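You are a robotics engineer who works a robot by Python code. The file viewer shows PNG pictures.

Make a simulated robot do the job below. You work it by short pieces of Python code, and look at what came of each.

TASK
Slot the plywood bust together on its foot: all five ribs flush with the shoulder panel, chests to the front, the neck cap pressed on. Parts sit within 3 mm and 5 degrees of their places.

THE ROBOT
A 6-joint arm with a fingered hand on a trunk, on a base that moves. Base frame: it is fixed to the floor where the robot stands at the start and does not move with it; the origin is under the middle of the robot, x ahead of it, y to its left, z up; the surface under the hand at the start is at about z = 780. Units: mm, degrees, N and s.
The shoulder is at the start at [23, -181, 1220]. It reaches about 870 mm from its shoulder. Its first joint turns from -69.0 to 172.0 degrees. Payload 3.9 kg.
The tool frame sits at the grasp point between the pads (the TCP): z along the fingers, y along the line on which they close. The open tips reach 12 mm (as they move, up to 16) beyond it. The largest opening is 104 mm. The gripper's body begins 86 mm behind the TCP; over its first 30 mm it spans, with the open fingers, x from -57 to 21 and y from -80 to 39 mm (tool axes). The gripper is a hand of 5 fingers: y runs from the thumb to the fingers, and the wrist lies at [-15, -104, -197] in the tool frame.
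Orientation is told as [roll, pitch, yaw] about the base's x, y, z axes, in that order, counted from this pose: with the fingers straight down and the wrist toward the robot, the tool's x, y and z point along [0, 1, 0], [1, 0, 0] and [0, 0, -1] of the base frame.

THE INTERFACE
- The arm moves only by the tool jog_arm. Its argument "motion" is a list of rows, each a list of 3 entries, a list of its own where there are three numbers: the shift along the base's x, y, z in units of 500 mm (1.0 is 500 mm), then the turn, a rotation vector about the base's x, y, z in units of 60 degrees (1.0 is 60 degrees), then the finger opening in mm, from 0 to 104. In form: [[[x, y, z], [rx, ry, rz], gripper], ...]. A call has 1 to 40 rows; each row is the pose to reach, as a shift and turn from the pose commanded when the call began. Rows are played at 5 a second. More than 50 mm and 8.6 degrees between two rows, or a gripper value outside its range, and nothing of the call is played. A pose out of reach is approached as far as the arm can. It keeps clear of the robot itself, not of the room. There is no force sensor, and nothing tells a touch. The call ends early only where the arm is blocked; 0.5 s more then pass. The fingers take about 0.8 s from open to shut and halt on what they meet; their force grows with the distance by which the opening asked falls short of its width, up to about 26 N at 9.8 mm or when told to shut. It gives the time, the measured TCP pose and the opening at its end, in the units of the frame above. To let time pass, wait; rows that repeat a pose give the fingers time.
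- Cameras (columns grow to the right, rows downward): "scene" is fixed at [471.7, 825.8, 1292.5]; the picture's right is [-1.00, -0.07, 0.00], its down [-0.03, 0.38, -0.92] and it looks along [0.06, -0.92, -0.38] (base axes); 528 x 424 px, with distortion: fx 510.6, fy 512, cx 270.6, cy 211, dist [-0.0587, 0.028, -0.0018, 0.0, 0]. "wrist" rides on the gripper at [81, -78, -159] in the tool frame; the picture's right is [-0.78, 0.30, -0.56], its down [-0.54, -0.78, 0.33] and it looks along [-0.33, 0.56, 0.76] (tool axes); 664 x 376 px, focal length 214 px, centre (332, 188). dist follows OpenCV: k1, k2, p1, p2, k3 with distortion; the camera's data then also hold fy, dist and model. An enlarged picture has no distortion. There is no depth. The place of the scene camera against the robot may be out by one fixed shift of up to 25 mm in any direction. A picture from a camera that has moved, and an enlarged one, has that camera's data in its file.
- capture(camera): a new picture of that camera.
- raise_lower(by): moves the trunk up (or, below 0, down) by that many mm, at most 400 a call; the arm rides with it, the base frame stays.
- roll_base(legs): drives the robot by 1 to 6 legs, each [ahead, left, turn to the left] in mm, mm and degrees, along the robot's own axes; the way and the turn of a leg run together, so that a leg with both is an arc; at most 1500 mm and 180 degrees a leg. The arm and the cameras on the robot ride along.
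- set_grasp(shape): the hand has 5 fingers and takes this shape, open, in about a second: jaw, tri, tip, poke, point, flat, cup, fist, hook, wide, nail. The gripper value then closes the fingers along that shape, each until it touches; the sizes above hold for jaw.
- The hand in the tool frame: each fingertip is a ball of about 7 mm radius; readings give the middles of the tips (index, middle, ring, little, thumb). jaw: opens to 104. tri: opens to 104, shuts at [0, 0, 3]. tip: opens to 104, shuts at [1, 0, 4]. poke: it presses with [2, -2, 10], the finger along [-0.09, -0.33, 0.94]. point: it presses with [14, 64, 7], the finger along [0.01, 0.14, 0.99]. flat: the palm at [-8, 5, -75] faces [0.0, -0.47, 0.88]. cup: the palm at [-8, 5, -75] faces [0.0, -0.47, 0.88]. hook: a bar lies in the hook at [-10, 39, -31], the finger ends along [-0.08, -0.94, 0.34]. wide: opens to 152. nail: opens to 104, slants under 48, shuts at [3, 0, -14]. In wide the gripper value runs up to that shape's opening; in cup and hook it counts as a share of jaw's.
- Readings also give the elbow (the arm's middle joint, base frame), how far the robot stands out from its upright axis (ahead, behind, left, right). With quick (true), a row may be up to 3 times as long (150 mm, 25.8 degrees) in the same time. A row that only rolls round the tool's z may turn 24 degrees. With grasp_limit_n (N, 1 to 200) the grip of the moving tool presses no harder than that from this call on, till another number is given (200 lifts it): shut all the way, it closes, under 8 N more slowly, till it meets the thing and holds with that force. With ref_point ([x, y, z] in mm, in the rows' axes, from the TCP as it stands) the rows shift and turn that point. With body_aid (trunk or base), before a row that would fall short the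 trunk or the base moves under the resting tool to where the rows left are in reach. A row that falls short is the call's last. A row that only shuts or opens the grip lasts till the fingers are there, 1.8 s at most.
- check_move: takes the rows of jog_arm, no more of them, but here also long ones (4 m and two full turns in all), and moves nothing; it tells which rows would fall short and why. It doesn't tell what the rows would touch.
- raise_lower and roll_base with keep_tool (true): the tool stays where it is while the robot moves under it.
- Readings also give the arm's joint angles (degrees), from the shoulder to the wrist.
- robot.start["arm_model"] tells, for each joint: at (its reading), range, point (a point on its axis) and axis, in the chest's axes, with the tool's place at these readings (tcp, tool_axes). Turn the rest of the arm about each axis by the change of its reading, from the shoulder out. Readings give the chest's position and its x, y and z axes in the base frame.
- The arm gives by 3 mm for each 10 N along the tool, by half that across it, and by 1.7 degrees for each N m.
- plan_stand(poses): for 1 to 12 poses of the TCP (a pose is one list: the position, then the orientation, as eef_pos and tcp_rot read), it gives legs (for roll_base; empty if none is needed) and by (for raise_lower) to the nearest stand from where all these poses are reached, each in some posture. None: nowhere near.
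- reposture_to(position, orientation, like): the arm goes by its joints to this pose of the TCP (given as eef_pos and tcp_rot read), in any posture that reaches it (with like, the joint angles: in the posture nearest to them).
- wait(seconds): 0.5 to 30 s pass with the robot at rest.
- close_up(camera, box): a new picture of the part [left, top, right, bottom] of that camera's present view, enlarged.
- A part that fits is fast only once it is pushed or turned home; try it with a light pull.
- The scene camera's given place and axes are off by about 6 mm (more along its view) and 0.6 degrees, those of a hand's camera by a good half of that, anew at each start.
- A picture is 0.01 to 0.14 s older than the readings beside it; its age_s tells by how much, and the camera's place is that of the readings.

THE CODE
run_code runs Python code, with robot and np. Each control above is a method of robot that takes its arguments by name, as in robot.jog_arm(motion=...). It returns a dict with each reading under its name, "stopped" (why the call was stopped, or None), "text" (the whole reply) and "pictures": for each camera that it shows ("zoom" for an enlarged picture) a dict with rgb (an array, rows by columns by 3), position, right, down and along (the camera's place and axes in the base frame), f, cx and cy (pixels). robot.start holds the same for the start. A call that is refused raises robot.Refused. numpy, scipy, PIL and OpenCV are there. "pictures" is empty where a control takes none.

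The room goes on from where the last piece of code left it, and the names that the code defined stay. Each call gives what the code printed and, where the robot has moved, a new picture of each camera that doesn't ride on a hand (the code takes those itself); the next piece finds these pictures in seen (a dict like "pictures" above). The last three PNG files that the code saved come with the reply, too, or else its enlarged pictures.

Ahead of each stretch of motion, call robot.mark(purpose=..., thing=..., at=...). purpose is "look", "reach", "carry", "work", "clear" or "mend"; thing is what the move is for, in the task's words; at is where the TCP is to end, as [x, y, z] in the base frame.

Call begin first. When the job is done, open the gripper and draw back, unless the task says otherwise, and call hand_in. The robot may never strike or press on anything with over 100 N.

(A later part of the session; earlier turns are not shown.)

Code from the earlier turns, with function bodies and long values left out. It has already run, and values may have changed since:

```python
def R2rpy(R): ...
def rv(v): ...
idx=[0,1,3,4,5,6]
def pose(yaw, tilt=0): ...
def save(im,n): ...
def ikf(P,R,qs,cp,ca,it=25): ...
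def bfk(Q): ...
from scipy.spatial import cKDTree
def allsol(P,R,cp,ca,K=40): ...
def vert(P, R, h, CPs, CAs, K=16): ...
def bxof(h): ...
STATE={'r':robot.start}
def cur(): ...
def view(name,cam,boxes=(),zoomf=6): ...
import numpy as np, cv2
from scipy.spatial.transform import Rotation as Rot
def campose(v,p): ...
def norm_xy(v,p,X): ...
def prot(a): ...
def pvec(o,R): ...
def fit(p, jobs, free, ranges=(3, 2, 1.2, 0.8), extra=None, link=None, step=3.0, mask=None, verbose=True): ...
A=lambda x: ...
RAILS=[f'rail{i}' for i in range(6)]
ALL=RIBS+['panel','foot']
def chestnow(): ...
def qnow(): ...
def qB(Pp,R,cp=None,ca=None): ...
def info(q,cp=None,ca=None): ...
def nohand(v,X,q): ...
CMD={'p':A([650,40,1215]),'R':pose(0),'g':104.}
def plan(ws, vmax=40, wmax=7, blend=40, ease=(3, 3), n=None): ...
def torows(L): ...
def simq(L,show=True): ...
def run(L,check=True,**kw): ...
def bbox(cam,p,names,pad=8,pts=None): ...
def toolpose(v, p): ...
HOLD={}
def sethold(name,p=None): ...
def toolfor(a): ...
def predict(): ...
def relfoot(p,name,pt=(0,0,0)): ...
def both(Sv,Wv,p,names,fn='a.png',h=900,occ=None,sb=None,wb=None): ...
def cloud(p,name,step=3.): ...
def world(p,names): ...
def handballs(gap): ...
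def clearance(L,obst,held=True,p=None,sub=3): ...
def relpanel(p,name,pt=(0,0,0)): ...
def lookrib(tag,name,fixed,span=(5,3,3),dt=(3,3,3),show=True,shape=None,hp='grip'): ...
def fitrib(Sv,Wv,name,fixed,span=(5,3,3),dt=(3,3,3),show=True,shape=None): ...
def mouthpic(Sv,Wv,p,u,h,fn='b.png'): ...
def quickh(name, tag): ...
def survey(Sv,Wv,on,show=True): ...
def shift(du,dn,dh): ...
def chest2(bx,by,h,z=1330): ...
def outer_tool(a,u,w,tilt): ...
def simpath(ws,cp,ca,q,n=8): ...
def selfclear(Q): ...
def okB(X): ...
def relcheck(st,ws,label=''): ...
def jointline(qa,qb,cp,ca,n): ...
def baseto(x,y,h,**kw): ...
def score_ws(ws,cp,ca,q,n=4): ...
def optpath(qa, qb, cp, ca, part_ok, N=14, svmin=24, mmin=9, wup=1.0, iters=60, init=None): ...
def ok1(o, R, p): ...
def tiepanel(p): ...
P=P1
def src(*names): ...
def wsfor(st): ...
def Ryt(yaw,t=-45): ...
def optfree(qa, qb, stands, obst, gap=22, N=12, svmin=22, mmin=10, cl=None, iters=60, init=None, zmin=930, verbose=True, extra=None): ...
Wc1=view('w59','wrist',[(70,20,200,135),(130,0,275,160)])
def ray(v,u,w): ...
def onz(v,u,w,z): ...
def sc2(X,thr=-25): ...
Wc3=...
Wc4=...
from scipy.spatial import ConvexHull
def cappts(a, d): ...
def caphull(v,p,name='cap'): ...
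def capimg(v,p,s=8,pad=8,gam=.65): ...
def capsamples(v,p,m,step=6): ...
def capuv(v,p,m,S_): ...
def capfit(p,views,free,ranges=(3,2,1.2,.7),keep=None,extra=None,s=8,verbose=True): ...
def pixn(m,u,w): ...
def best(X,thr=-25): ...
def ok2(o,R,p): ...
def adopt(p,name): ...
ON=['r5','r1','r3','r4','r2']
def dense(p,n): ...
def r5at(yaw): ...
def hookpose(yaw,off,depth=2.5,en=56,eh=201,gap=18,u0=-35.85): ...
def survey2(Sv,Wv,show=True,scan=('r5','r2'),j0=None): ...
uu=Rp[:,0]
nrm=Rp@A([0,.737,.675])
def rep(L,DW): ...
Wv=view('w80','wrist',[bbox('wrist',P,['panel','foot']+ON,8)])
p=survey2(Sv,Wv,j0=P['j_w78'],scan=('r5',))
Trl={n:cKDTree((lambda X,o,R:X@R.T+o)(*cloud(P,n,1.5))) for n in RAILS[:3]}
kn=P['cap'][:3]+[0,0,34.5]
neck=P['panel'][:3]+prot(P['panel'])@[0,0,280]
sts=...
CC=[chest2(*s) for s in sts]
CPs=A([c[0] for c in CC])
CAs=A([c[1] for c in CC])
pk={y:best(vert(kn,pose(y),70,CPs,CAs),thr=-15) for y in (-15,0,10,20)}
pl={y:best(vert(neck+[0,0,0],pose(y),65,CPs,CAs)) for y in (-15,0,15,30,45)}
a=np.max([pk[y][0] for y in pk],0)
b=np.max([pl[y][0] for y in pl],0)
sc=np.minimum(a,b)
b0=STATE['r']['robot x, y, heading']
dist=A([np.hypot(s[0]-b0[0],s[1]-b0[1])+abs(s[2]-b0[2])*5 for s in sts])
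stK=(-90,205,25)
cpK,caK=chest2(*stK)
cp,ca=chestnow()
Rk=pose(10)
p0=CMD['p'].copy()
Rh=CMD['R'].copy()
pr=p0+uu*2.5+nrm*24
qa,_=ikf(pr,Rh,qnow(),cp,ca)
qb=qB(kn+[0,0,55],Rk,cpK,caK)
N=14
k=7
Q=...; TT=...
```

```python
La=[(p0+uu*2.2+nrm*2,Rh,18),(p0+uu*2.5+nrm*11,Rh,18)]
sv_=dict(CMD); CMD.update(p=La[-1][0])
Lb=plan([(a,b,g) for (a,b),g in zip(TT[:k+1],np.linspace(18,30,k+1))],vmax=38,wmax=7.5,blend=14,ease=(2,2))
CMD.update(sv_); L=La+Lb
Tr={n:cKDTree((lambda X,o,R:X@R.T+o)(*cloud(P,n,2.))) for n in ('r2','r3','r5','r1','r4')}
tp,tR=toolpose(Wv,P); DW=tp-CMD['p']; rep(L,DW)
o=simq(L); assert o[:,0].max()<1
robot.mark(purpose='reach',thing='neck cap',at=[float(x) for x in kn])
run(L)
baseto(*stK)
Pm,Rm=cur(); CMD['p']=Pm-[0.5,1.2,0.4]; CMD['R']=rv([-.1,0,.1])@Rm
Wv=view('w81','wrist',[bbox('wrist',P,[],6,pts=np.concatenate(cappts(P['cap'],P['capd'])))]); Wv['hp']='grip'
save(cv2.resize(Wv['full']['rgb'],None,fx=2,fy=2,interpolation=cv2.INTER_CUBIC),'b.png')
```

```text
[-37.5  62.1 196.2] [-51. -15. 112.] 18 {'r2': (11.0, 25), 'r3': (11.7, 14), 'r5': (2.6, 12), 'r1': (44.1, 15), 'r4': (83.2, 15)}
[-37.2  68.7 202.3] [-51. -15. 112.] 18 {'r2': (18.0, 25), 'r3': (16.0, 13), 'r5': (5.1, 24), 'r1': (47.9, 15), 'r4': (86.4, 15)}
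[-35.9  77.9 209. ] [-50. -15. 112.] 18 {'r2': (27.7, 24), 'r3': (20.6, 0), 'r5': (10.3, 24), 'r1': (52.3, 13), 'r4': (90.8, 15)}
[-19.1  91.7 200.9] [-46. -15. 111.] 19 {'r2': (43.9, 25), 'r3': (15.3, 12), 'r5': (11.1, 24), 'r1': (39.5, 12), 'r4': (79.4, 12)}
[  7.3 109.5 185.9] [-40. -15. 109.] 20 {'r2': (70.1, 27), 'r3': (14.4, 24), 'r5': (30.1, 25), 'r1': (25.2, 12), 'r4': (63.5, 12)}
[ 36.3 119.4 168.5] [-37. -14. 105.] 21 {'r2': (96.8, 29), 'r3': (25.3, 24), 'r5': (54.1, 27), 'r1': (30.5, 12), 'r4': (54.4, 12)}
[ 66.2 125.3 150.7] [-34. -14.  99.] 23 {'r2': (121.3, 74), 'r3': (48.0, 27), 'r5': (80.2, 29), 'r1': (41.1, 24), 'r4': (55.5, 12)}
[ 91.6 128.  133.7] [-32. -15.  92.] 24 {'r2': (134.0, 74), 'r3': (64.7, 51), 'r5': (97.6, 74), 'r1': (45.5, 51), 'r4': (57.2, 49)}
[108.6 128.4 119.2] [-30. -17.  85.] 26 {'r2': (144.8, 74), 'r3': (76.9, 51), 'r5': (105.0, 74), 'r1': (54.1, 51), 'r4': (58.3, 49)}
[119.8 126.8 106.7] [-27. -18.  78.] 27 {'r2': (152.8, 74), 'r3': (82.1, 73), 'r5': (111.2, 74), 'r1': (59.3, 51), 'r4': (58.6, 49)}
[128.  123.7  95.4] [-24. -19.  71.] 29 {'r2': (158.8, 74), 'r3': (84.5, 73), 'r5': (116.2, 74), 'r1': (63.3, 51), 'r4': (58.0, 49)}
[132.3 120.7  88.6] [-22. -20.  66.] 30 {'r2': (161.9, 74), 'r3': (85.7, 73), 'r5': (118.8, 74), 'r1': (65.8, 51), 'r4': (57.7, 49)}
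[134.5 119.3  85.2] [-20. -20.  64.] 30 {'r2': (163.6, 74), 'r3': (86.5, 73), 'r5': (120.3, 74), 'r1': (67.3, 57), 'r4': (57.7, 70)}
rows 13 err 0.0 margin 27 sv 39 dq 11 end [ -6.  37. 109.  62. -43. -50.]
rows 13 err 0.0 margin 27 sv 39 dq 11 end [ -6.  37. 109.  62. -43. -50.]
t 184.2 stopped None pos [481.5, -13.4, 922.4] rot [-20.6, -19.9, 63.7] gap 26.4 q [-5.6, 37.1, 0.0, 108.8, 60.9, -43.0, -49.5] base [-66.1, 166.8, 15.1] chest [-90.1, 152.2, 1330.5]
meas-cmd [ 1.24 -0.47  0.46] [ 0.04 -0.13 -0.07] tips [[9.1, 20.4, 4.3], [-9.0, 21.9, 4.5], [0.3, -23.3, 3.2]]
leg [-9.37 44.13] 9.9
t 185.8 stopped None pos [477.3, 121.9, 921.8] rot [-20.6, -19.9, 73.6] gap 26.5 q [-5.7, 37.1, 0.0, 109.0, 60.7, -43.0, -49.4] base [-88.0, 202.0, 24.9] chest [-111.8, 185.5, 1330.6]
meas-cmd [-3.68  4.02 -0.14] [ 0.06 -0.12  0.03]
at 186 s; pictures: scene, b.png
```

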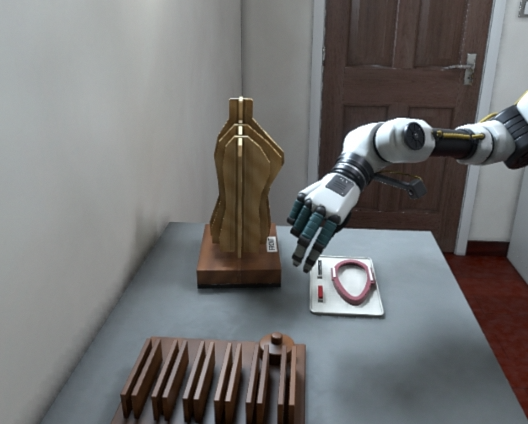

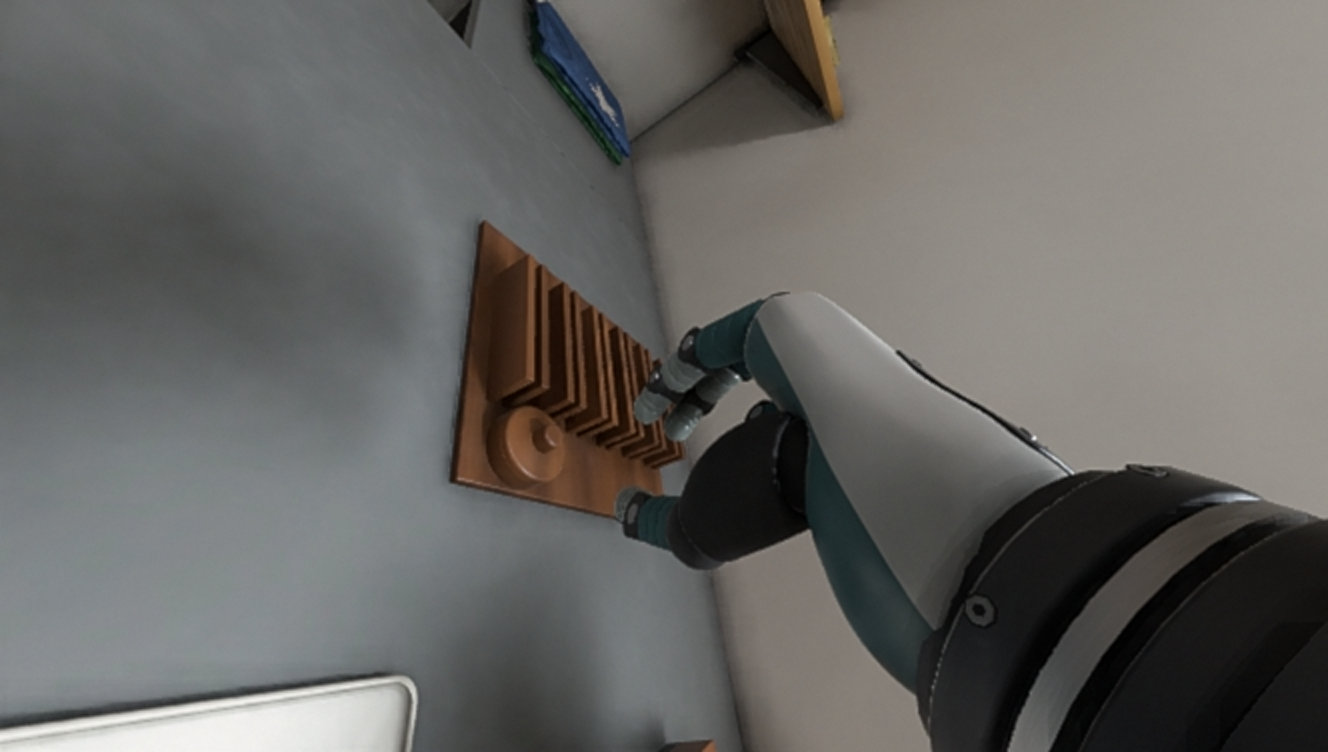

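```python
def cappts(a,d):
    Rr_,H,rk,hk,f,fk_,dome=d; th=np.linspace(0,2*np.pi,96,endpoint=False); ph=np.linspace(0,np.pi/2,6); out=[]
    for r,z0,z1,ff,dm in ((Rr_,0,H,f,dome),(rk,H+dome,H+hk,fk_,0.01)):
        prof=[(r,z0)]+[(r-ff+ff*np.cos(t),z1-ff+ff*np.sin(t)) for t in ph]+[(rk*.5,z1+dm)]
        X=np.concatenate([np.c_[rr*np.cos(th),rr*np.sin(th),np.full(len(th),z)] for rr,z in prof]); out.append(X@prot(a).T+a[:3])
    return out
Wc5=Wv; Sc2=view('s81','scene',[(245,322,305,380)])
p=dict(P); p['capd']=A([27,22,8.9,14,2.5,3,0.]); p['j_w81']=A([0.3,2.5,0.5,.1,-.2,0])
def keep_all(v,q,m,S_,uv): return np.ones(len(uv),bool)
q,sd,im=capfit(p,[Wc5],{'j_w81':[2,2,2,.2,.2,.2]},ranges=(4,3,2,1))
q,sd,im=capfit(q,[Sc2,Wc4,Wc1,Wc3,Wc5],{'cap':[1,1,.5,0,0,0],'capd':[1,2,.5,2,.7,.7,.7],'j_w64':[1,1,1,.1,.1,.1],'j_w59':[2,2,2,.2,.2,.2],'j_w61':[1,1,1,.1,.1,.1],'j_w81':[2,2,2,.2,.2,.2]},ranges=(1.5,1,.7,.5))
print(q['cap'],q['capd'],sd[:13],q['j_w81']); 
save(np.vstack([im[:,:im.shape[1]//2],im[:,im.shape[1]//2:2*(im.shape[1]//2)]]),'a.png')
tp,tR=toolpose(Wc5,q); print('tool by picture - cmd',tp-CMD['p'])
Sv=view('s82','scene',[bbox('scene',P,['panel','r3'],8)]); _=survey(Sv,None,['r1','r3','r4'])
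```

```text
w81 244 median 0.19
s81 215 median 0.06
w64 218 median 0.06
w59 263 median 0.08
w61 272 median 0.11
w81 238 median 0.06
[520.63 182.8  789.74   0.     0.     0.  ] [27.29 20.8   8.77 14.93  3.51  3.05  1.71] [0.1  0.47 0.37 0.   0.   0.   0.08 0.38 0.06 0.48 0.53 0.6  0.36] [ 2.23  2.   -2.04  0.15 -0.29 -0.06]
tool by picture - cmd [ 3.26  3.26 -0.66]
s82 {'panel': (257, 0.58), 'foot': (168, 0.27), 'r1': (292, 0.29), 'r3': (298, 0.29), 'r4': (319, 0.43)}
panel [ 0.49  1.01 20.57 -0.1  -1.16  0.01]
r1 [37.24 -0.75  0.75  1.43  1.25  0.45] sd yaw 0.34
r3 [ 0.4  -0.43 -0.43 -1.77 -0.37  0.13] sd yaw 0.42
r4 [73.94 -0.46  1.02 -1.74  0.65  0.61] sd yaw 0.54
at 186 s; pictures: a.png
```

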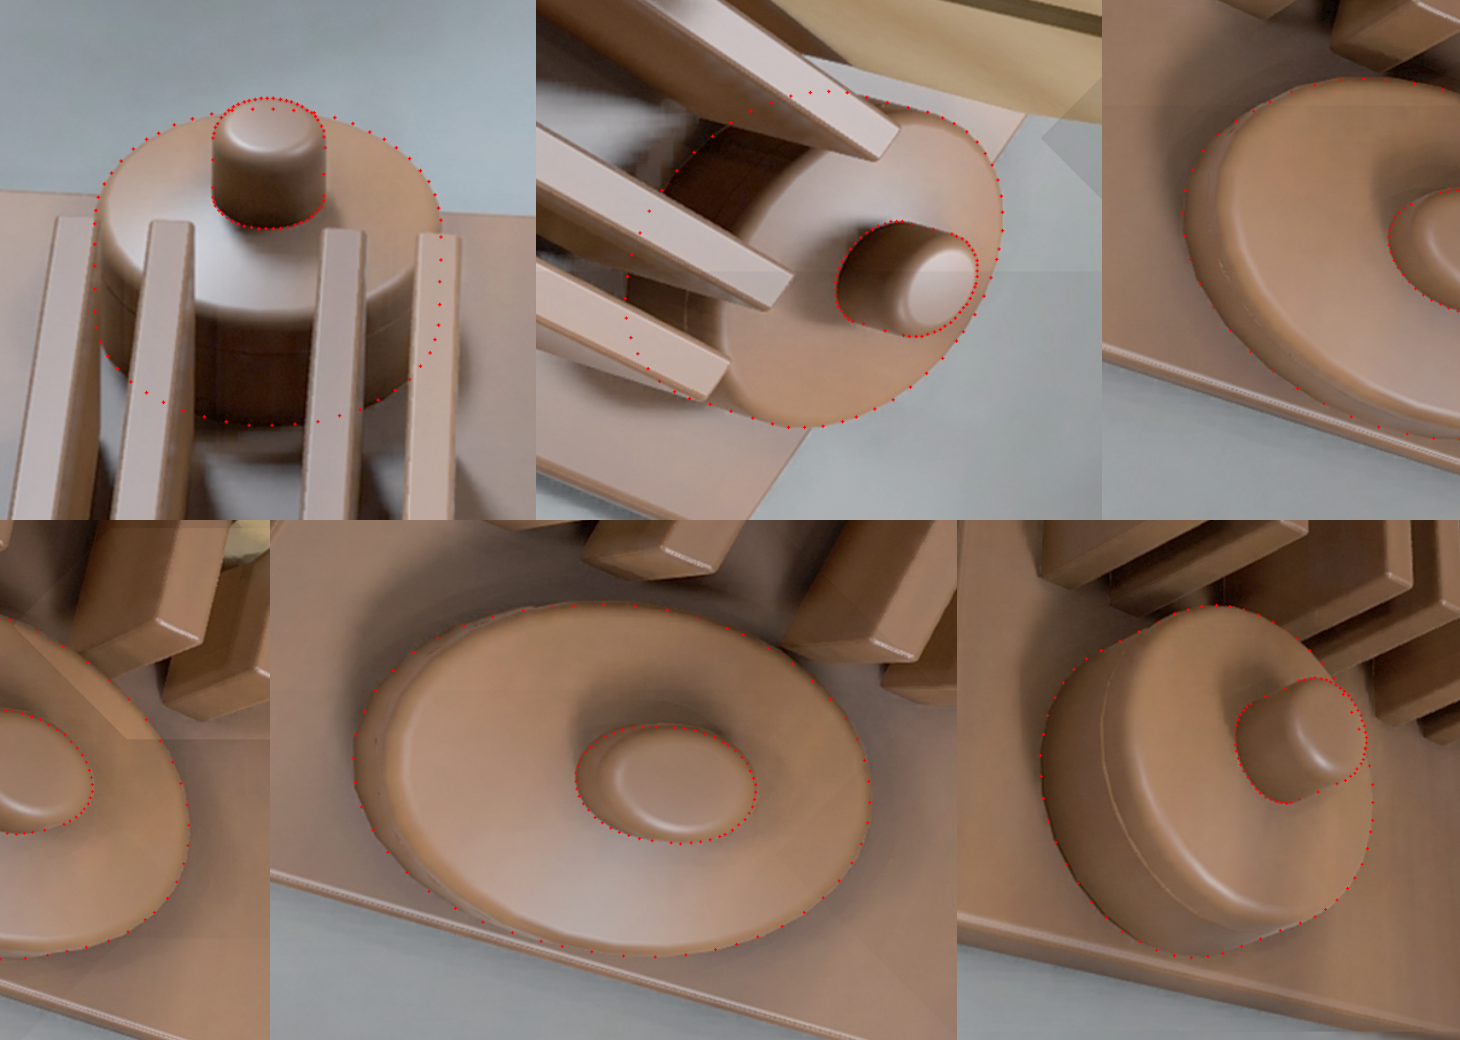

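```python
P['cap']=q['cap']; P['capd']=q['capd']
kn=P['cap'][:3]+[0,0,34.5]; tgt=kn-Rk[:,1]*0.8-[1,1.5,0]+[0,0,3]
cp,ca=chestnow(); qa,_=ikf(CMD['p'],CMD['R'],qnow(),cp,ca); qb=qB(tgt+[0,0,45],Rk)
Q,TT=optfree(qa,qb,[(cp,ca)]*8,RAILS[:3],gap=30,N=7,cl=[0]+[40]*6+[0],zmin=872,verbose=False)
L=plan([(a,b,30) for a,b in TT[1:]]+[(tgt,Rk,30)],vmax=30,wmax=7.5,blend=20,ease=(2,4))
for l in L: print(l[0].round(0),R2rpy(l[1]).round(0))
clearance(L,RAILS[:3],held=False)
robot.mark(purpose='reach',thing='neck cap',at=[float(x) for x in kn])
run(L)
def capviews(tag):
    X=np.concatenate(cappts(P['cap'],P['capd']))
    Sv=view('s'+tag,'scene',[bbox('scene',P,[],14,pts=X)]); Wv=view('w'+tag,'wrist',[bbox('wrist',P,[],14,pts=X)]); Wv['hp']='grip'; return Sv,Wv
Sv,Wv=capviews('83')
save(np.hstack([cv2.resize(x,None,fx=700/x.shape[0],fy=700/x.shape[0]) for x in (capimg(Sv,P,10,16)['rgb'],capimg(Wv,P,8,16)['rgb'])]),'a.png')
```

```text
[479. 123. 919.] [-19. -20.  71.]
[483. 127. 915.] [-17. -19.  67.]
[488. 134. 909.] [-14. -18.  59.]
[493. 140. 903.] [-11. -16.  53.]
[498. 146. 898.] [ -8. -14.  46.]
[502. 152. 893.] [ -5. -12.  39.]
[507. 158. 888.] [ -3. -10.  32.]
[510. 165. 884.] [-2. -7. 26.]
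[514. 171. 879.] [-1. -4. 20.]
[517. 178. 875.] [-0. -2. 13.]
[519. 181. 860.] [-0.  0. 10.]
[519. 181. 844.] [-0.  0. 10.]
[519. 181. 833.] [-0.  0. 10.]
[519. 181. 827.] [ 0.  0. 10.]
{('hand', 'rail0'): (27.1, 12), ('hand', 'rail1'): (12.4, 13), ('hand', 'rail2'): (21.4, 13)}
rows 14 err 0.0 margin 26 sv 62 dq 9 end [ 17.   3.  77.  -8. -58.  17.]
t 189.7 stopped None pos [520.0, 182.1, 827.1] rot [0.0, 0.2, 9.8] gap 26.5 q [16.8, 2.3, 0.0, 77.7, -8.0, -58.9, 17.0] base [-88.0, 201.9, 24.9] chest [-112.2, 186.2, 1329.7]
meas-cmd [ 1.15  0.94 -0.14] [-0.03  0.2  -0.2 ] tips [[9.1, 20.4, 4.3], [-9.0, 21.9, 4.5], [0.3, -23.3, 3.2]]
at 190 s; pictures: scene, a.png
```

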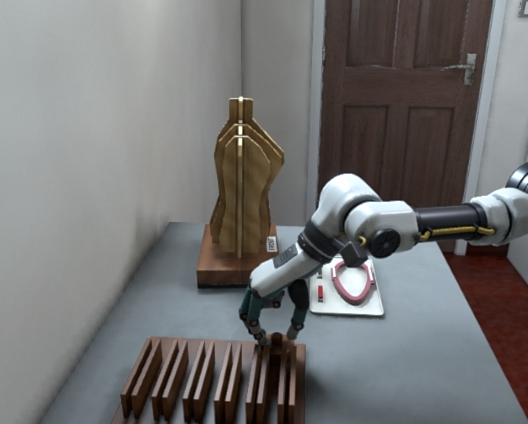

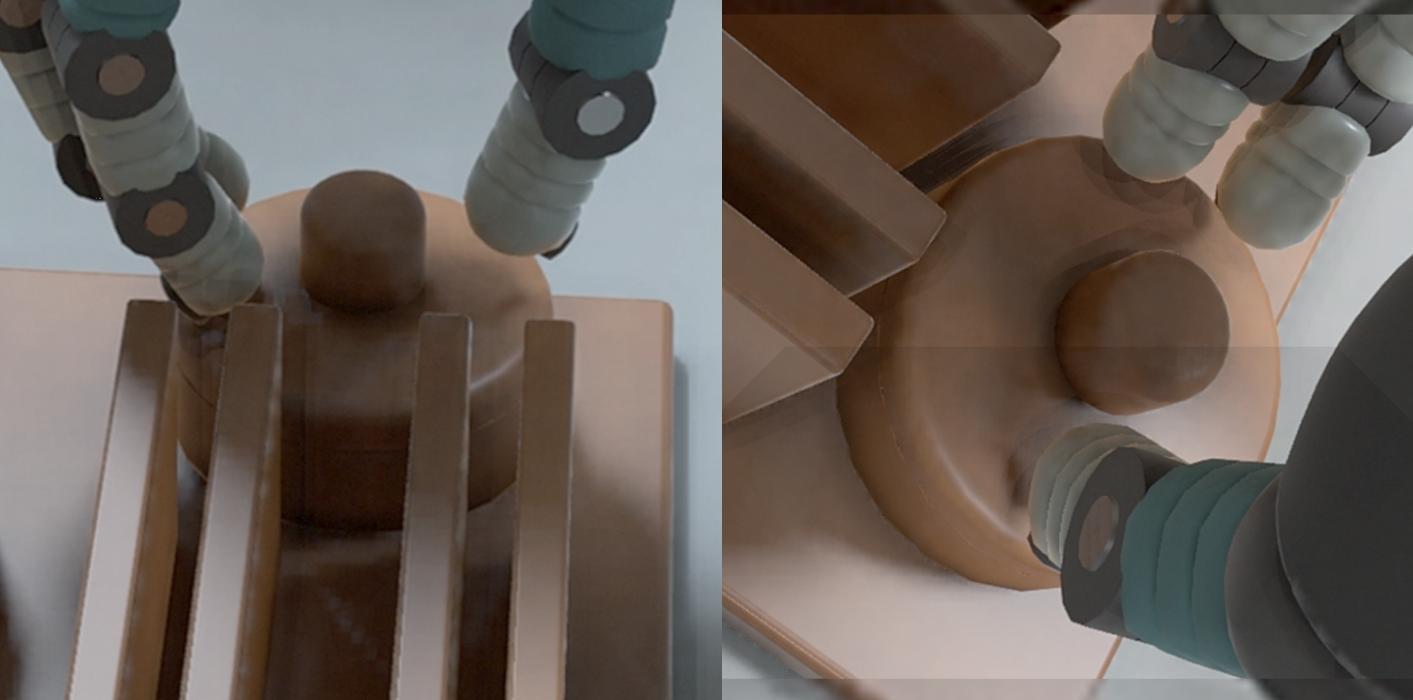

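```python
def keep_nohand(v,q,m,S_,uv):
    if v['cam']!='wrist': return np.ones(len(uv),bool)
    rgb=m['rgb'].astype(float); H,W=rgb.shape[:2]; pt=uv-S_[:,4:6]*7
    c=rgb[np.clip(pt[:,1].astype(int),0,H-1),np.clip(pt[:,0].astype(int),0,W-1)]
    return c[:,0]>c[:,1]*1.13
p=dict(P); p['j_w83']=np.zeros(6)
q,sd,im=capfit(p,[Wv],{'j_w83':[2,2,2,.2,.2,.2]},ranges=(4,3,2,1),keep=keep_nohand); print(q['j_w83'],sd)
tp,tR=toolpose(Wv,q); print('tool by picture - reading',tp-cur()[0])
tips=[tp+tR@A(STATE['r']['fingertips'][i]) for i in (0,1,4)]
print([(Rk.T@(t-P['cap'][:3])).round(1) for t in tips])
ms=capimg(Sv,P,10,16); mw=capimg(Wv,P,8,16); ims=[]
for v,m in ((Sv,ms),(Wv,mw)):
    im=m['rgb'].copy(); C,Rm=campose(v,q)
    for X in tips:
        th=np.random.default_rng(0).normal(size=(1500,3)); th/=np.linalg.norm(th,axis=1)[:,None]; u=norm_xy(v,q,X+7*th)*m['f']+[m['cx'],m['cy']]
        cv2.polylines(im,[u[ConvexHull(u).vertices].astype(np.int32)],True,(255,0,0),1)
    for u in capuv(v,q,m,capsamples(v,q,m,9))[::2]: cv2.circle(im,(int(u[0]),int(u[1])),1,(255,255,0),-1)
    ims.append(cv2.resize(im,None,fx=760/im.shape[0],fy=760/im.shape[0]))
save(np.hstack(ims),'a.png')
```

```text
w83 254 median 0.07
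[ 1.78  0.15  0.16 -0.08 -0.09  0.02] [0.58 0.59 0.44 0.16 0.16 0.2 ]
tool by picture - reading [ 2.05 -0.05  0.39]
[array([  8. ,  21.7, -33.4]), array([-10.1,  23.1, -33.2]), array([ -0.6, -22. , -34.6])]
at 190 s; pictures: a.png
```

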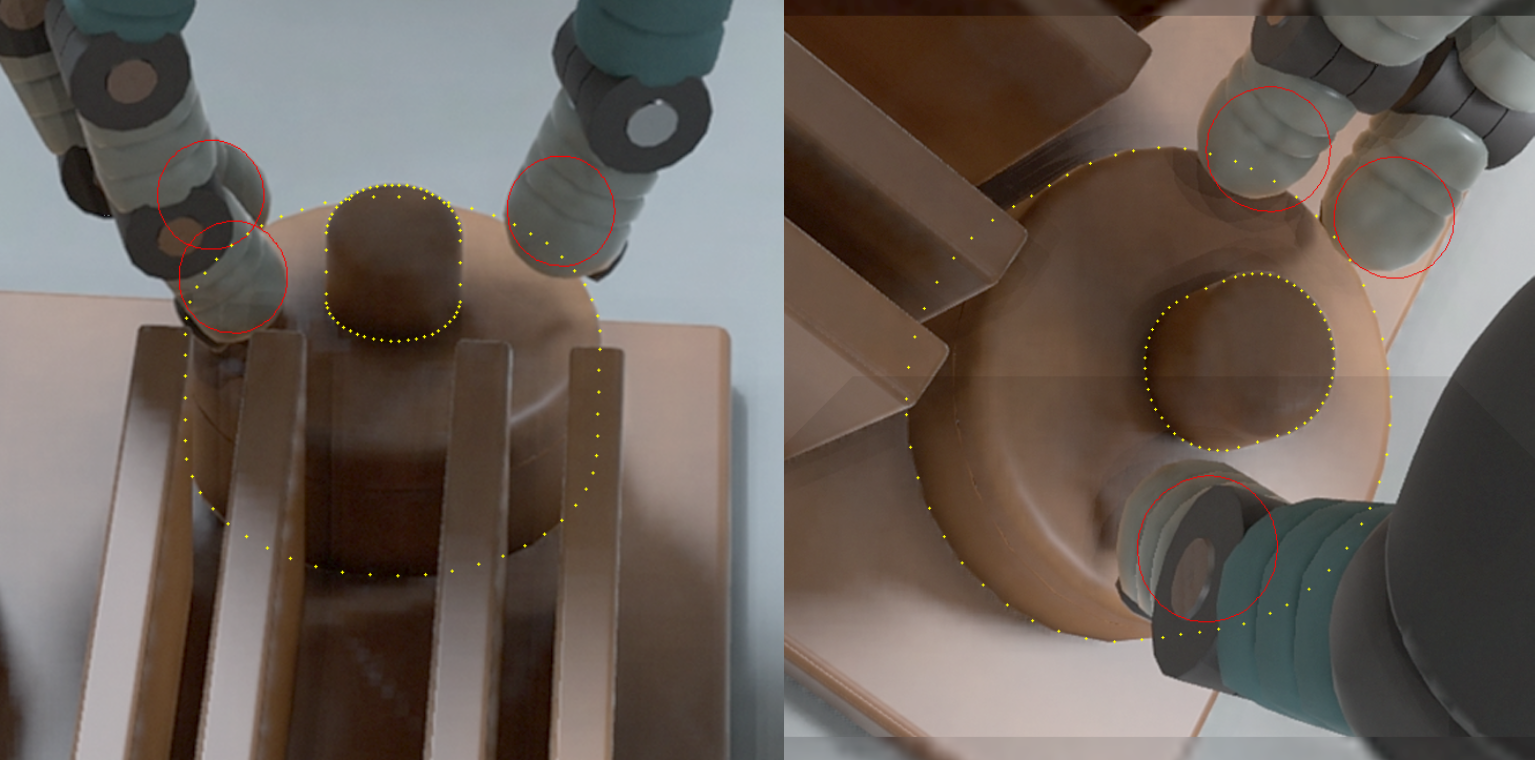

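```python
P['j_w83']=q['j_w83']
p0=CMD['p']-Rk[:,1]*1.4+[0,0,-2.6]
run([(p0,Rk,22),(p0,Rk,0)],grasp_limit_n=12,check=False)
sethold('cap')
neck=P['panel'][:3]+prot(P['panel'])@[0,0,280]
robot.mark(purpose='carry',thing='neck cap',at=[float(x) for x in neck+[0,0,20]])
Sv,Wv=capviews('84')
p=dict(P); p['j_w84']=P['j_w83'].copy()
q,sd,im=capfit(p,[Sv,Wv],{'cap':[1.5,1.5,.5,0,2,2],'j_w84':[1,1,1,.1,.1,.1]},ranges=(2,1.2,.8),keep=keep_nohand); print(q['cap'],P['cap'],q['j_w84']); save(im,'a.png')
```

```text
t 191.4 stopped None pos [518.8, 181.1, 826.0] rot [0.0, 0.2, 9.8] gap 9.1 q [16.6, 2.3, 0.0, 77.8, -8.0, -58.7, 17.0] base [-88.0, 201.9, 24.9] chest [-112.4, 186.2, 1329.7]
meas-cmd [1.33 0.18 1.36] [-0.03  0.2  -0.2 ] tips [[8.0, 10.5, 3.6], [-9.1, 11.0, 4.3], [0.2, -12.7, 2.9]]
s84 191 median 0.1
w84 198 median 0.1
[519.72 182.11 790.07   0.     0.04   0.77] [520.63 182.8  789.74   0.     0.     0.  ] [ 0.53 -0.24 -0.28 -0.09 -0.05  0.  ]
at 191 s; pictures: scene, a.png
```

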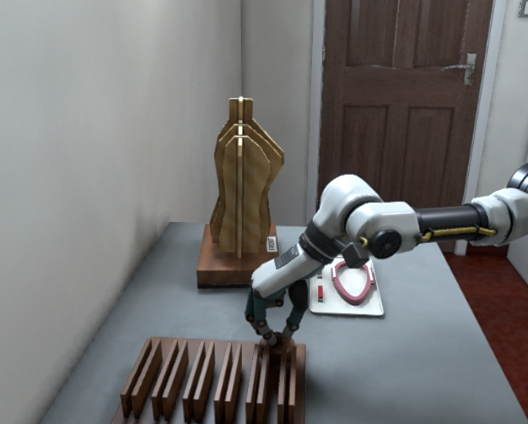

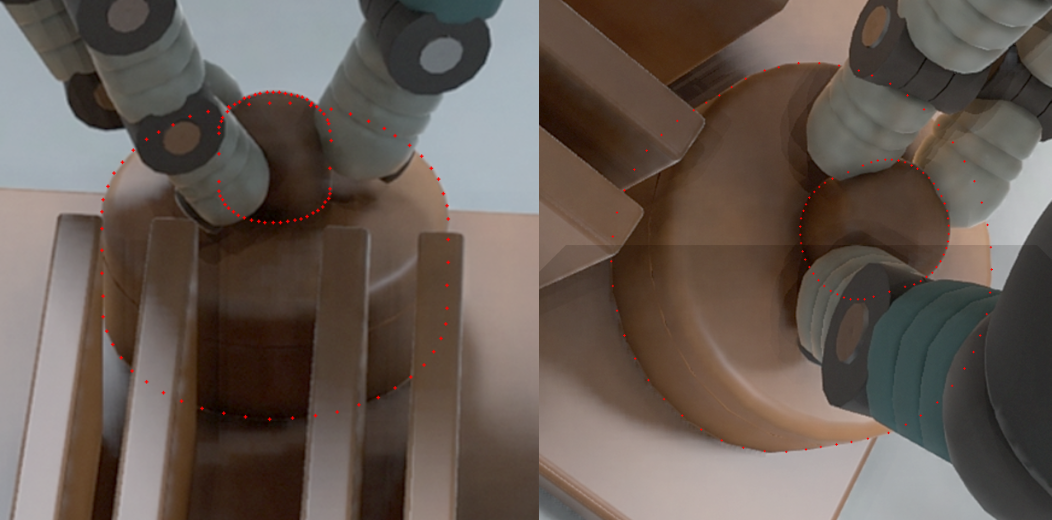

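```python
P['cap']=q['cap'].copy(); P['cap'][3]=0; sethold('cap'); print(HOLD)
def capon(h,du=0,dn=0,yaw=20,p=None):
    a=(p or P)['panel']; R=prot(a); Rz=rv([0,0,yaw]); ax=np.cross([0,0,1],R[:,2]); Rt=Rot.from_rotvec(ax).as_matrix()
    return pvec(a[:3]+R@[du,dn,280+h],Rt@Rz)
ph,Rh=toolfor(capon(12)); print(ph,R2rpy(Rh))
cp,ca=chestnow(); p0=CMD['p'].copy()
qa,_=ikf(p0+[0,-4,55],CMD['R'],qnow(),cp,ca); qb=qB(ph+[0,0,14],Rh); print(info(qa),info(qb))
def ok3(o,R,p):
    need=np.interp(o[:,1],[-130,-90,-30,20,70,120,175],[1140,1148,1125,1085,1010,900,840])
    return np.r_[np.maximum(need-o[:,2],0)*.5]
T3=optpath(qa,qb,cp,ca,ok3,N=12,svmin=24,mmin=12)
L=plan([(a,b,0) for a,b in T3]+[(ph,Rh,0)],vmax=40,wmax=7,blend=30,ease=(3,4)); o=simq(L); print(o.round(0).T)
Wd=world(P,['panel']+ON+RAILS[:2]); Xc=np.concatenate(cappts(np.zeros(6),P['capd']))[::5]
for l in L:
    B=handballs(12); Bw=B[:,:3]@l[1].T+l[0]; Xw=Xc@(l[1]@HOLD['R']).T+l[0]+l[1]@HOLD['o']
    print(l[0].round(0),R2rpy(l[1]).round(0),round(min((t.query(Bw)[0]-B[:,3]).min() for t in Wd.values())),round(min(t.query(Xw)[0].min() for t in Wd.values())))
print(robot.check_move(motion=torows(L))['text'][:100])
```

```text
{'name': 'cap', 'o': array([ 0.78,  2.43, 34.57]), 'R': array([[-0.17,  0.98, -0.  ],
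       [ 0.98,  0.17,  0.01],
       [ 0.01, -0.  , -1.  ]])}
[ 608.48 -131.09 1168.43] [-0.54 -1.94 30.01]
[ 17.   4.  87.  -6. -68.  15.] m27 sv101 elb[ 119.   76. 1024.] [ 43.  60.  75.  63. -87. -17.] m28 sv42 elb[ 241. -161. 1230.]
[ 17.   4.  87.  -6. -68.  15.] [520. 178. 845.  -0.   0.   1.] 101
[ 19.   9.  91.   1. -73.  13.] [536. 158. 882.   2.   0.   1.] 102
[ 21.  14.  93.   7. -78.  11.] [550. 137. 918.   4.   0.   0.] 100
[ 24.  19.  95.  14. -82.   9.] [563. 115. 954.   7.   0.   0.] 96
[ 27.  25.  96.  21. -85.   8.] [574.  93. 990.   9.   0.   0.] 89
[ 30.  30.  96.  28. -87.   6.] [ 583.   70. 1023.   11.   -0.    0.] 82
[ 33.  36.  95.  34. -89.   4.] [ 591.   47. 1055.   13.   -0.    0.] 76
[ 36.  41.  93.  40. -90.   2.] [ 597.   21. 1083.   15.   -0.    0.] 69
[ 38.  45.  90.  46. -91.  -1.] [ 602.   -6. 1107.   17.   -0.    0.] 63
[ 40.  49.  87.  51. -91.  -4.] [ 606.  -35. 1126.   18.   -0.   -0.] 58
[ 42.  53.  84.  55. -90.  -8.] [ 608.  -66. 1139.   19.   -0.   -0.] 52
[ 43.  57.  80.  59. -89. -12.] [ 610.  -97. 1146.   20.   -0.   -1.] 47
[ 43.  60.  75.  63. -87. -17.] [ 611. -129. 1148.   20.   -0.   -1.] 42
rows 17 err 0.0 margin 24 sv 42 dq 6 end [ 40.  60.  76.  64. -85. -17.]
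[[  0.   0.   0.   0.   0.   0.   0.   0.   0.   0.   0.   0.   0.   0.   0.   0.   0.]
 [ 26.  26.  27.  31.  36.  34.  31.  29.  27.  25.  24.  24.  25.  26.  27.  29.  30.]
 [ 94.  98. 101. 102. 101.  97.  92.  85.  79.  72.  66.  59.  53.  48.  44.  42.  42.]
 [  1.   4.   5.   5.   6.   6.   6.   6.   6.   6.   6.   6.   5.   4.   3.   2.   1.]]
[517. 180. 834.] [ 0. -0. 10.] 16 7
[517. 179. 854.] [ 0. -0. 10.] 25 9
[520. 174. 883.] [ 0. -0. 10.] 50 22
[533. 157. 915.] [ 0. -0. 12.] 87 59
[545. 138. 947.] [ 0. -1. 14.] 111 96
[557. 119. 979.] [ 0. -1. 16.] 93 133
[ 567.  100. 1012.] [-0. -1. 18.] 78 108
[ 577.   79. 1043.] [-0. -1. 20.] 70 78
[ 585.   56. 1074.] [-0. -1. 22.] 71 53
[ 592.   32. 1104.] [-0. -1. 24.] 65 38
[ 598.    4. 1131.] [-0. -1. 26.] 69 39
[ 602.  -27. 1154.] [-0. -1. 27.] 75 50
[ 606.  -62. 1171.] [-0. -1. 29.] 55 26
[ 607.  -92. 1178.] [-0. -1. 29.] 48 22
[ 608. -116. 1181.] [-1. -2. 30.] 49 25
[ 608. -130. 1176.] [-1. -2. 30.] 44 20
[ 608. -131. 1168.] [-1. -2. 30.] 36 14
every row is in reach
fingertips at the last pose, as now bent (base frame): [[615.0, -119.0, 1165.0
at 191 s; pictures: scene
```

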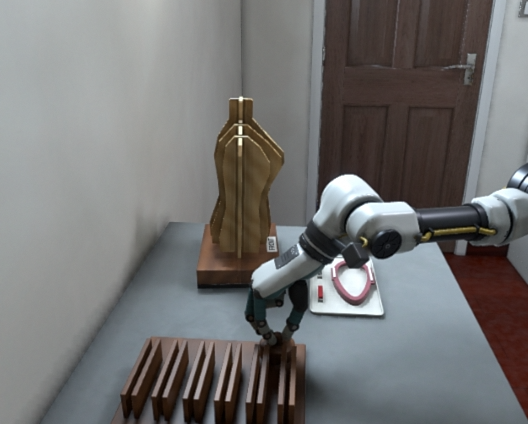

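```python
run(plan([(p0+[0,-3,46],CMD['R'],0)],vmax=22,ease=(2,1))); P['cap']=predict()
Sv,Wv=capviews('85')
p=dict(P); p['j_w85']=P['j_w83'].copy()
q,sd,im=capfit(p,[Sv,Wv],{'cap':[2,2,2,0,3,3],'j_w85':[1,1,1,.1,.1,.1]},ranges=(3,2,1.2,.8),keep=keep_nohand); print(q['cap'],P['cap'],sd[:6],q['j_w85']); save(im,'a.png')
```

```text
rows 4 err 0.0 margin 26 sv 94 dq 3 end [ 17.   3.  85.  -6. -66.  16.]
t 192.6 stopped None pos [518.9, 176.8, 869.4] rot [0.0, 0.2, 9.9] gap 8.1 q [16.9, 3.0, 0.0, 85.7, -6.8, -66.8, 15.7] base [-88.0, 201.9, 24.9] chest [-112.3, 186.1, 1329.7]
meas-cmd [ 1.43 -1.12 -1.24] [-0.03  0.2  -0.1 ] tips [[8.0, 10.5, 3.6], [-10.3, 10.6, 4.2], [0.2, -12.7, 2.9]]
s85 214 median 0.07
w85 208 median 0.08
[519.19 179.22 832.52   0.    -0.17   1.35] [519.72 179.11 836.07   0.     0.04   0.77] [0.14 0.73 0.5  0.   0.34 0.36] [ 0.68  1.59 -1.06 -0.03 -0.03  0.03]
at 193 s; pictures: scene, a.png
```

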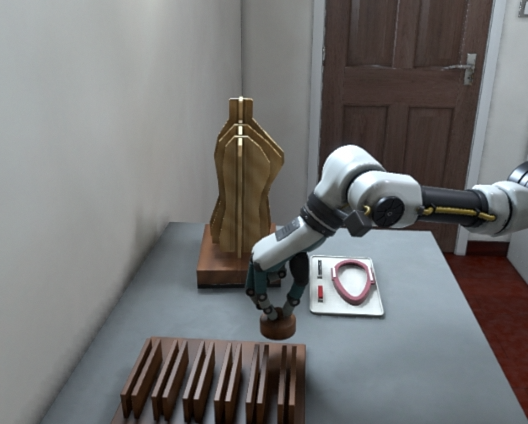

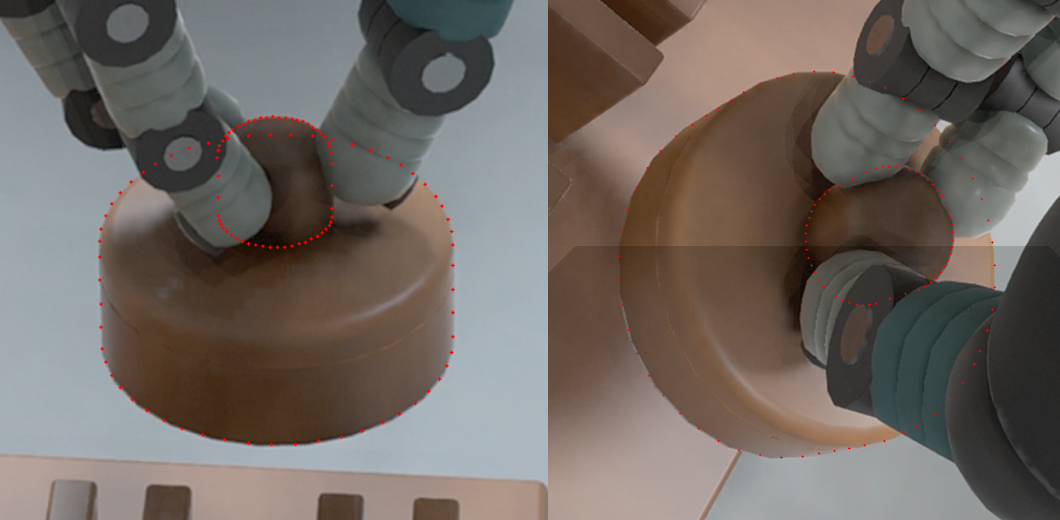

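```python
P['cap']=q['cap'].copy(); P['cap'][2]+=1.5; sethold('cap'); print(HOLD['o'])
ph,Rh=toolfor(capon(10))
L=plan([(a+(ph+[0,0,14]-T3[-1][0])*s,b,0) for (a,b),s in zip(T3[1:],np.linspace(0.1,1,len(T3)-1))]+[(ph,Rh,0)],vmax=40,wmax=7,blend=30,ease=(2,4))
print([round(min(t.query(Xc@(l[1]@HOLD['R']).T+l[0]+l[1]@HOLD['o'])[0].min() for t in Wd.values())) for l in L])
run(L); P['cap']=predict()
def neckviews(tag):
    X=np.concatenate(cappts(P['cap'],P['capd']))
    Sv=view('s'+tag,'scene',[bbox('scene',P,[],14,pts=X),bbox('scene',P,['panel','r3'],8)]); Wv=view('w'+tag,'wrist',[bbox('wrist',P,[],14,pts=X),bbox('wrist',P,['panel','foot']+ON,8)]); Wv['hp']='grip'; return Sv,Wv
Sv,Wv=neckviews('86')
save(np.hstack([cv2.resize(x,None,fx=800/x.shape[0],fy=800/x.shape[0]) for x in (capimg(Sv,P,12,22)['rgb'],capimg(Wv,P,6,45)['rgb'])]),'a.png')
```

```text
[ 0.98  1.92 36.61]
[20, 43, 78, 113, 123, 96, 69, 46, 35, 40, 49, 22, 21, 23, 18, 12]
rows 16 err 0.0 margin 24 sv 42 dq 6 end [ 40.  61.  76.  65. -84. -17.]
t 196.4 stopped None pos [611.2, -132.0, 1168.3] rot [-0.4, -2.5, 29.9] gap 8.0 q [39.1, 61.4, 0.0, 78.2, 64.6, -84.4, -14.9] base [-88.0, 201.9, 24.9] chest [-109.1, 183.5, 1329.3]
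meas-cmd [ 2.51 -0.73 -0.15] [ 0.01  0.06 -0.11] tips [[7.8, 8.9, 4.6], [-10.6, 12.3, 3.4], [1.1, -13.0, 3.6]]
at 196 s; pictures: scene, a.png
```

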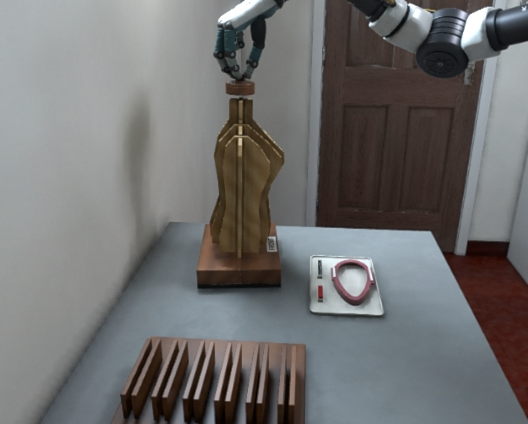

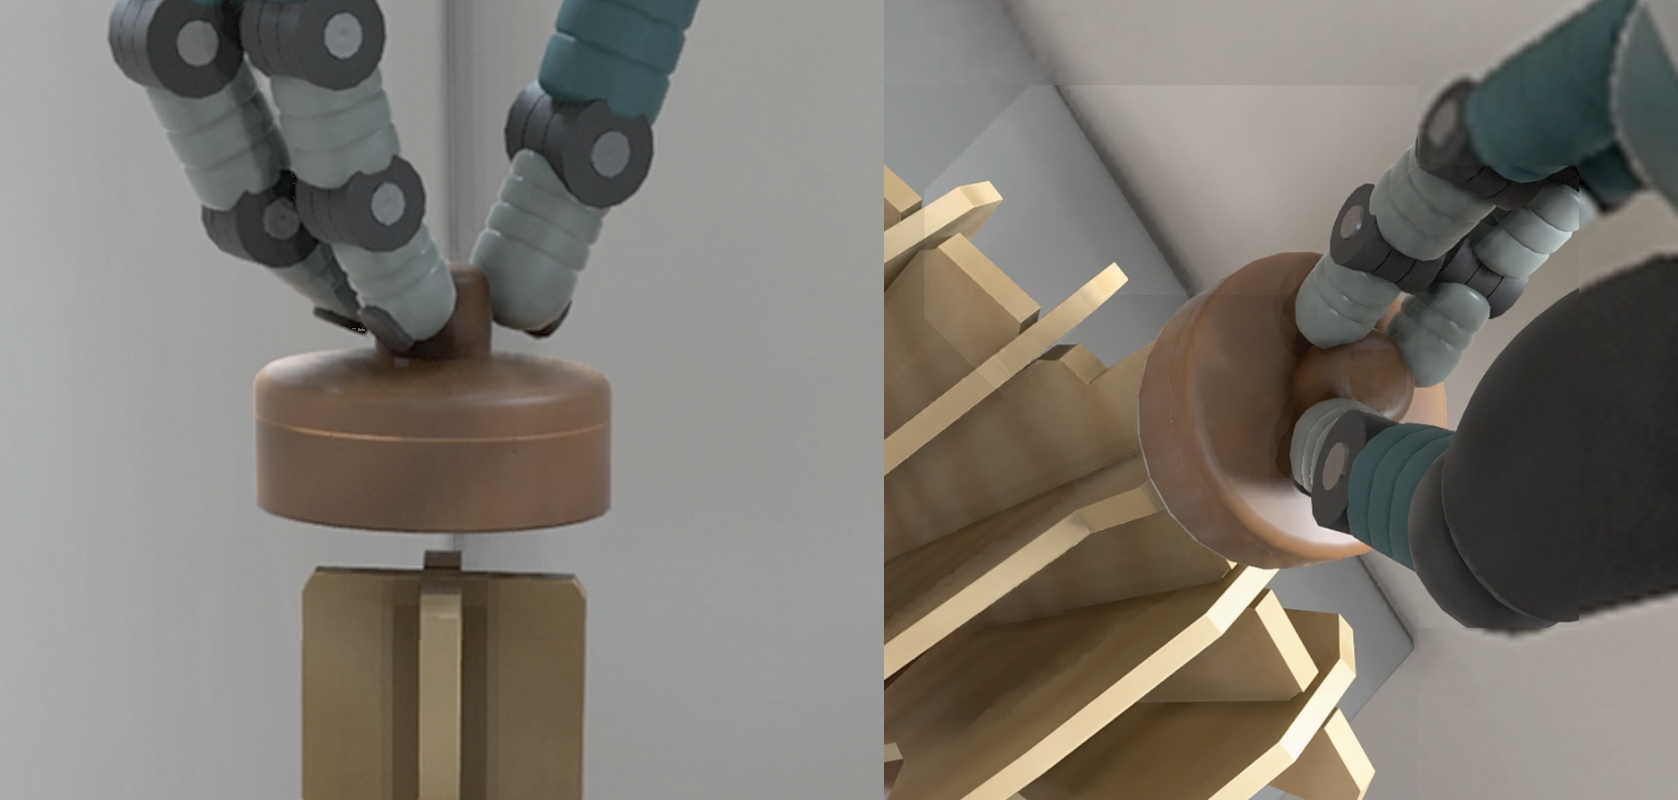

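```python
def caprel(p):
    a=p['panel']; R=prot(a); c=p['cap']; ax=R.T@prot(c)[:,2]
    return np.r_[R.T@(c[:3]-a[:3])-[0,0,280],np.degrees(ax[:2])]
def measurecap(Sv,Wv,j0=None,show=True,rg=(4,3,2,1.2,.8)):
    occ=ALL+RAILS; p=dict(P); jn='j_'+Wv['name']; p[jn]=np.zeros(6) if j0 is None else A(j0); JB=(A([2.5,2.5,2.5,.25,.25,.25]),np.zeros(6))
    p,_=fit(p,[(Wv,['panel','foot']+ON,occ)],{jn:JB},ranges=(6,5,4,3,2,1),mask=nohand,verbose=False)
    fr={'panel':[.1,.1,.2,.2,.5,.2],jn:JB}
    for n in ON: fr[n]=[.3,.3,.4,1.5,.2,.4]
    p,sd=fit(p,[(Sv,['panel','foot']+ON,occ),(Wv,['panel','foot']+ON,occ)],fr,ranges=(2,1,.7),mask=nohand)
    print('panel',relfoot(p,'panel'),'jit',p[jn],sd[jn]); print([(n,relpanel(p,n)[[2,3]].round(1)) for n in ON])
    q,sd,im=capfit(p,[Sv,Wv],{'cap':[3,3,3,0,3,3]},ranges=rg,keep=keep_nohand)
    print('cap rel neck (u,n,h,tilt u,tilt n)',caprel(q),sd)
    if show: save(im,'a.png'); both(Sv,Wv,q,['panel']+ON,fn='b.png',h=800)
    return q
q=measurecap(Sv,Wv)
```

```text
s86 {'panel': (312, 0.53), 'foot': (175, 0.34), 'r5': (21, 0.23), 'r1': (276, 0.58), 'r3': (299, 0.34), 'r4': (322, 0.56)}
w86 {'panel': (403, 0.26), 'foot': (218, 0.4), 'r5': (196, 0.26), 'r1': (252, 0.22), 'r3': (200, 0.14), 'r4': (179, 0.16), 'r2': (108, 0.13)}
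panel [ 0.58  0.91 20.69 -0.04 -1.18  0.1 ] jit [ 0.15  1.41 -0.77 -0.11 -0.24  0.05] [0.15 0.47 0.15 0.05 0.02 0.03]
[('r5', array([-0.2, -0.4])), ('r1', array([-0.4, -0. ])), ('r3', array([-0.2, -2.1])), ('r4', array([ 0.1, -1.2])), ('r2', array([-0.4,  0.9]))]
s86 235 median 0.14
w86 209 median 0.11
cap rel neck (u,n,h,tilt u,tilt n) [-2.37 -1.62  9.8  -0.57  0.01] [0.11 0.1  0.1  0.   0.29 0.32]
at 196 s; pictures: a.png, b.png
```

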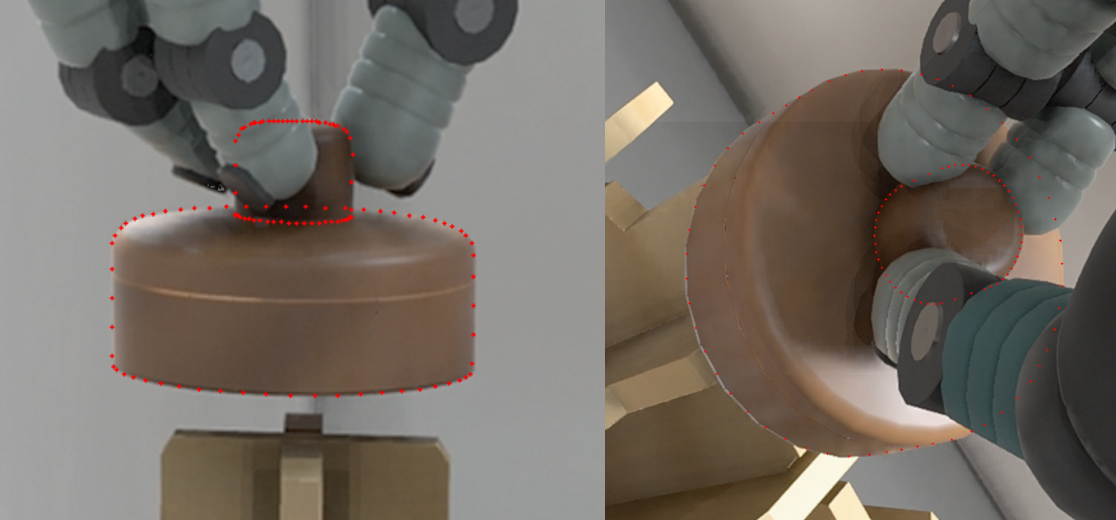

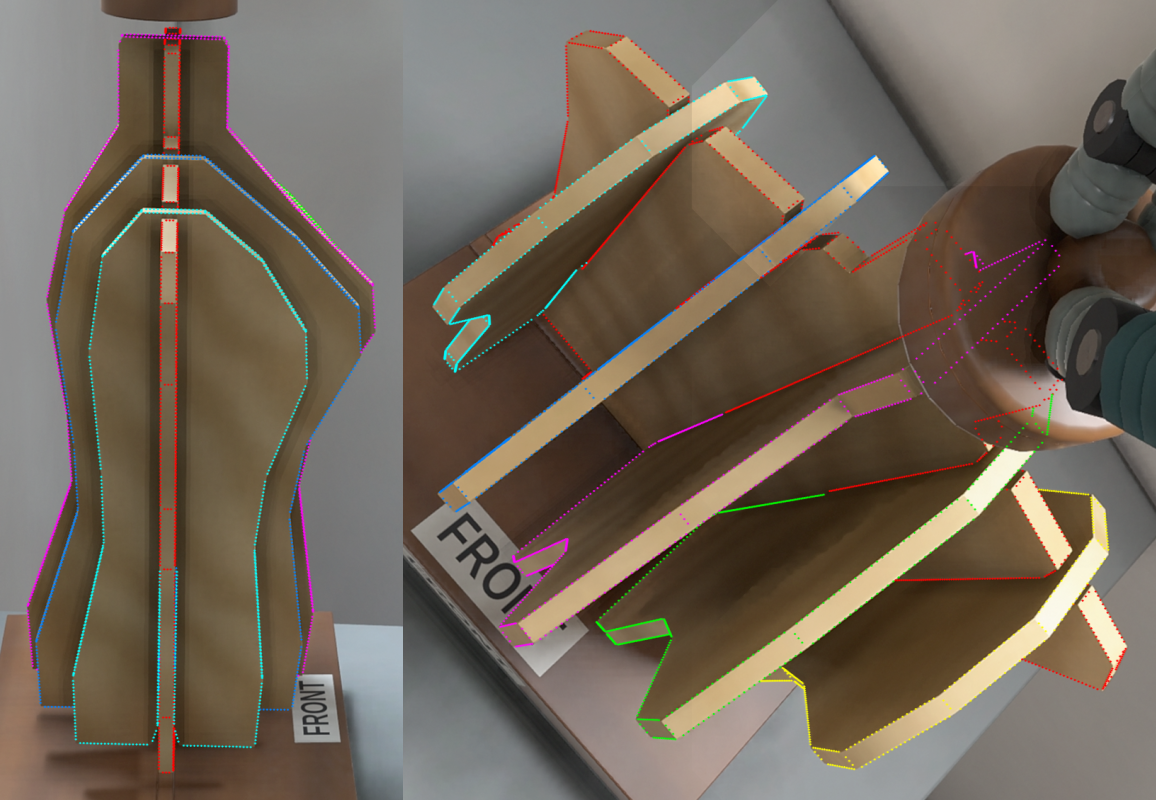

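```python
for n in ON+['panel','j_w86','cap']: P[n]=q[n]
sethold('cap'); r0=cur()[0].copy()
Rp=prot(P['panel']); Rn=Rot.from_rotvec(Rp@A([0,1,0])*np.radians(.4)).as_matrix()@CMD['R']
print((Rp.T@(Rn@HOLD['R'])[:,2]*57.3))
p0=CMD['p'].copy(); d=A([-1.1,1.5,0])+Rp[:,2]*-7
run([(p0+A([-1.1,1.5,0])+Rp[:,2]*-3.5,Rn,0),(p0+d,Rn,0)]); P['cap']=predict(); print('moved',Rp.T@(cur()[0]-r0))
Sv,Wv=neckviews('87'); q=measurecap(Sv,Wv,j0=P['j_w86'])
```

```text
[-0.17  0.01 57.3 ]
rows 2 err 0.0 margin 32 sv 41 dq 2 end [ 37.  62.  79.  66. -82. -15.]
t 197.3 stopped None pos [610.9, -129.6, 1161.5] rot [-0.9, -2.2, 30.0] gap 8.0 q [37.9, 61.2, 0.0, 78.7, 64.2, -83.6, -14.7] base [-88.0, 201.9, 24.9] chest [-109.0, 183.5, 1329.3]
meas-cmd [3.16 0.15 0.04] [-0.18  0.12 -0.03] tips [[7.8, 8.9, 4.6], [-10.6, 12.3, 3.4], [1.1, -13.0, 3.6]]
moved [ 2.42  0.15 -6.8 ]
s87 {'panel': (296, 0.51), 'foot': (175, 0.34), 'r5': (23, 0.18), 'r1': (273, 0.55), 'r3': (278, 0.35), 'r4': (324, 0.6)}
w87 {'panel': (392, 0.19), 'foot': (216, 0.41), 'r5': (187, 0.28), 'r1': (221, 0.24), 'r3': (199, 0.18), 'r4': (177, 0.15), 'r2': (100, 0.13)}
panel [ 0.54  0.88 20.8  -0.02 -1.19  0.12] jit [ 1.34  1.99 -0.17 -0.13 -0.23 -0.03] [0.15 0.46 0.14 0.05 0.02 0.03]
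[('r5', array([-0.2, -0.4])), ('r1', array([-0.5,  0. ])), ('r3', array([-0.3, -2.1])), ('r4', array([-0. , -1.2])), ('r2', array([-0.5,  0.9]))]
s87 232 median 0.13
w87 201 median 0.1
cap rel neck (u,n,h,tilt u,tilt n) [-0.6  -1.84  2.58  0.02 -0.21] [0.11 0.1  0.11 0.   0.3  0.33]
at 197 s; pictures: scene, a.png, b.png
```

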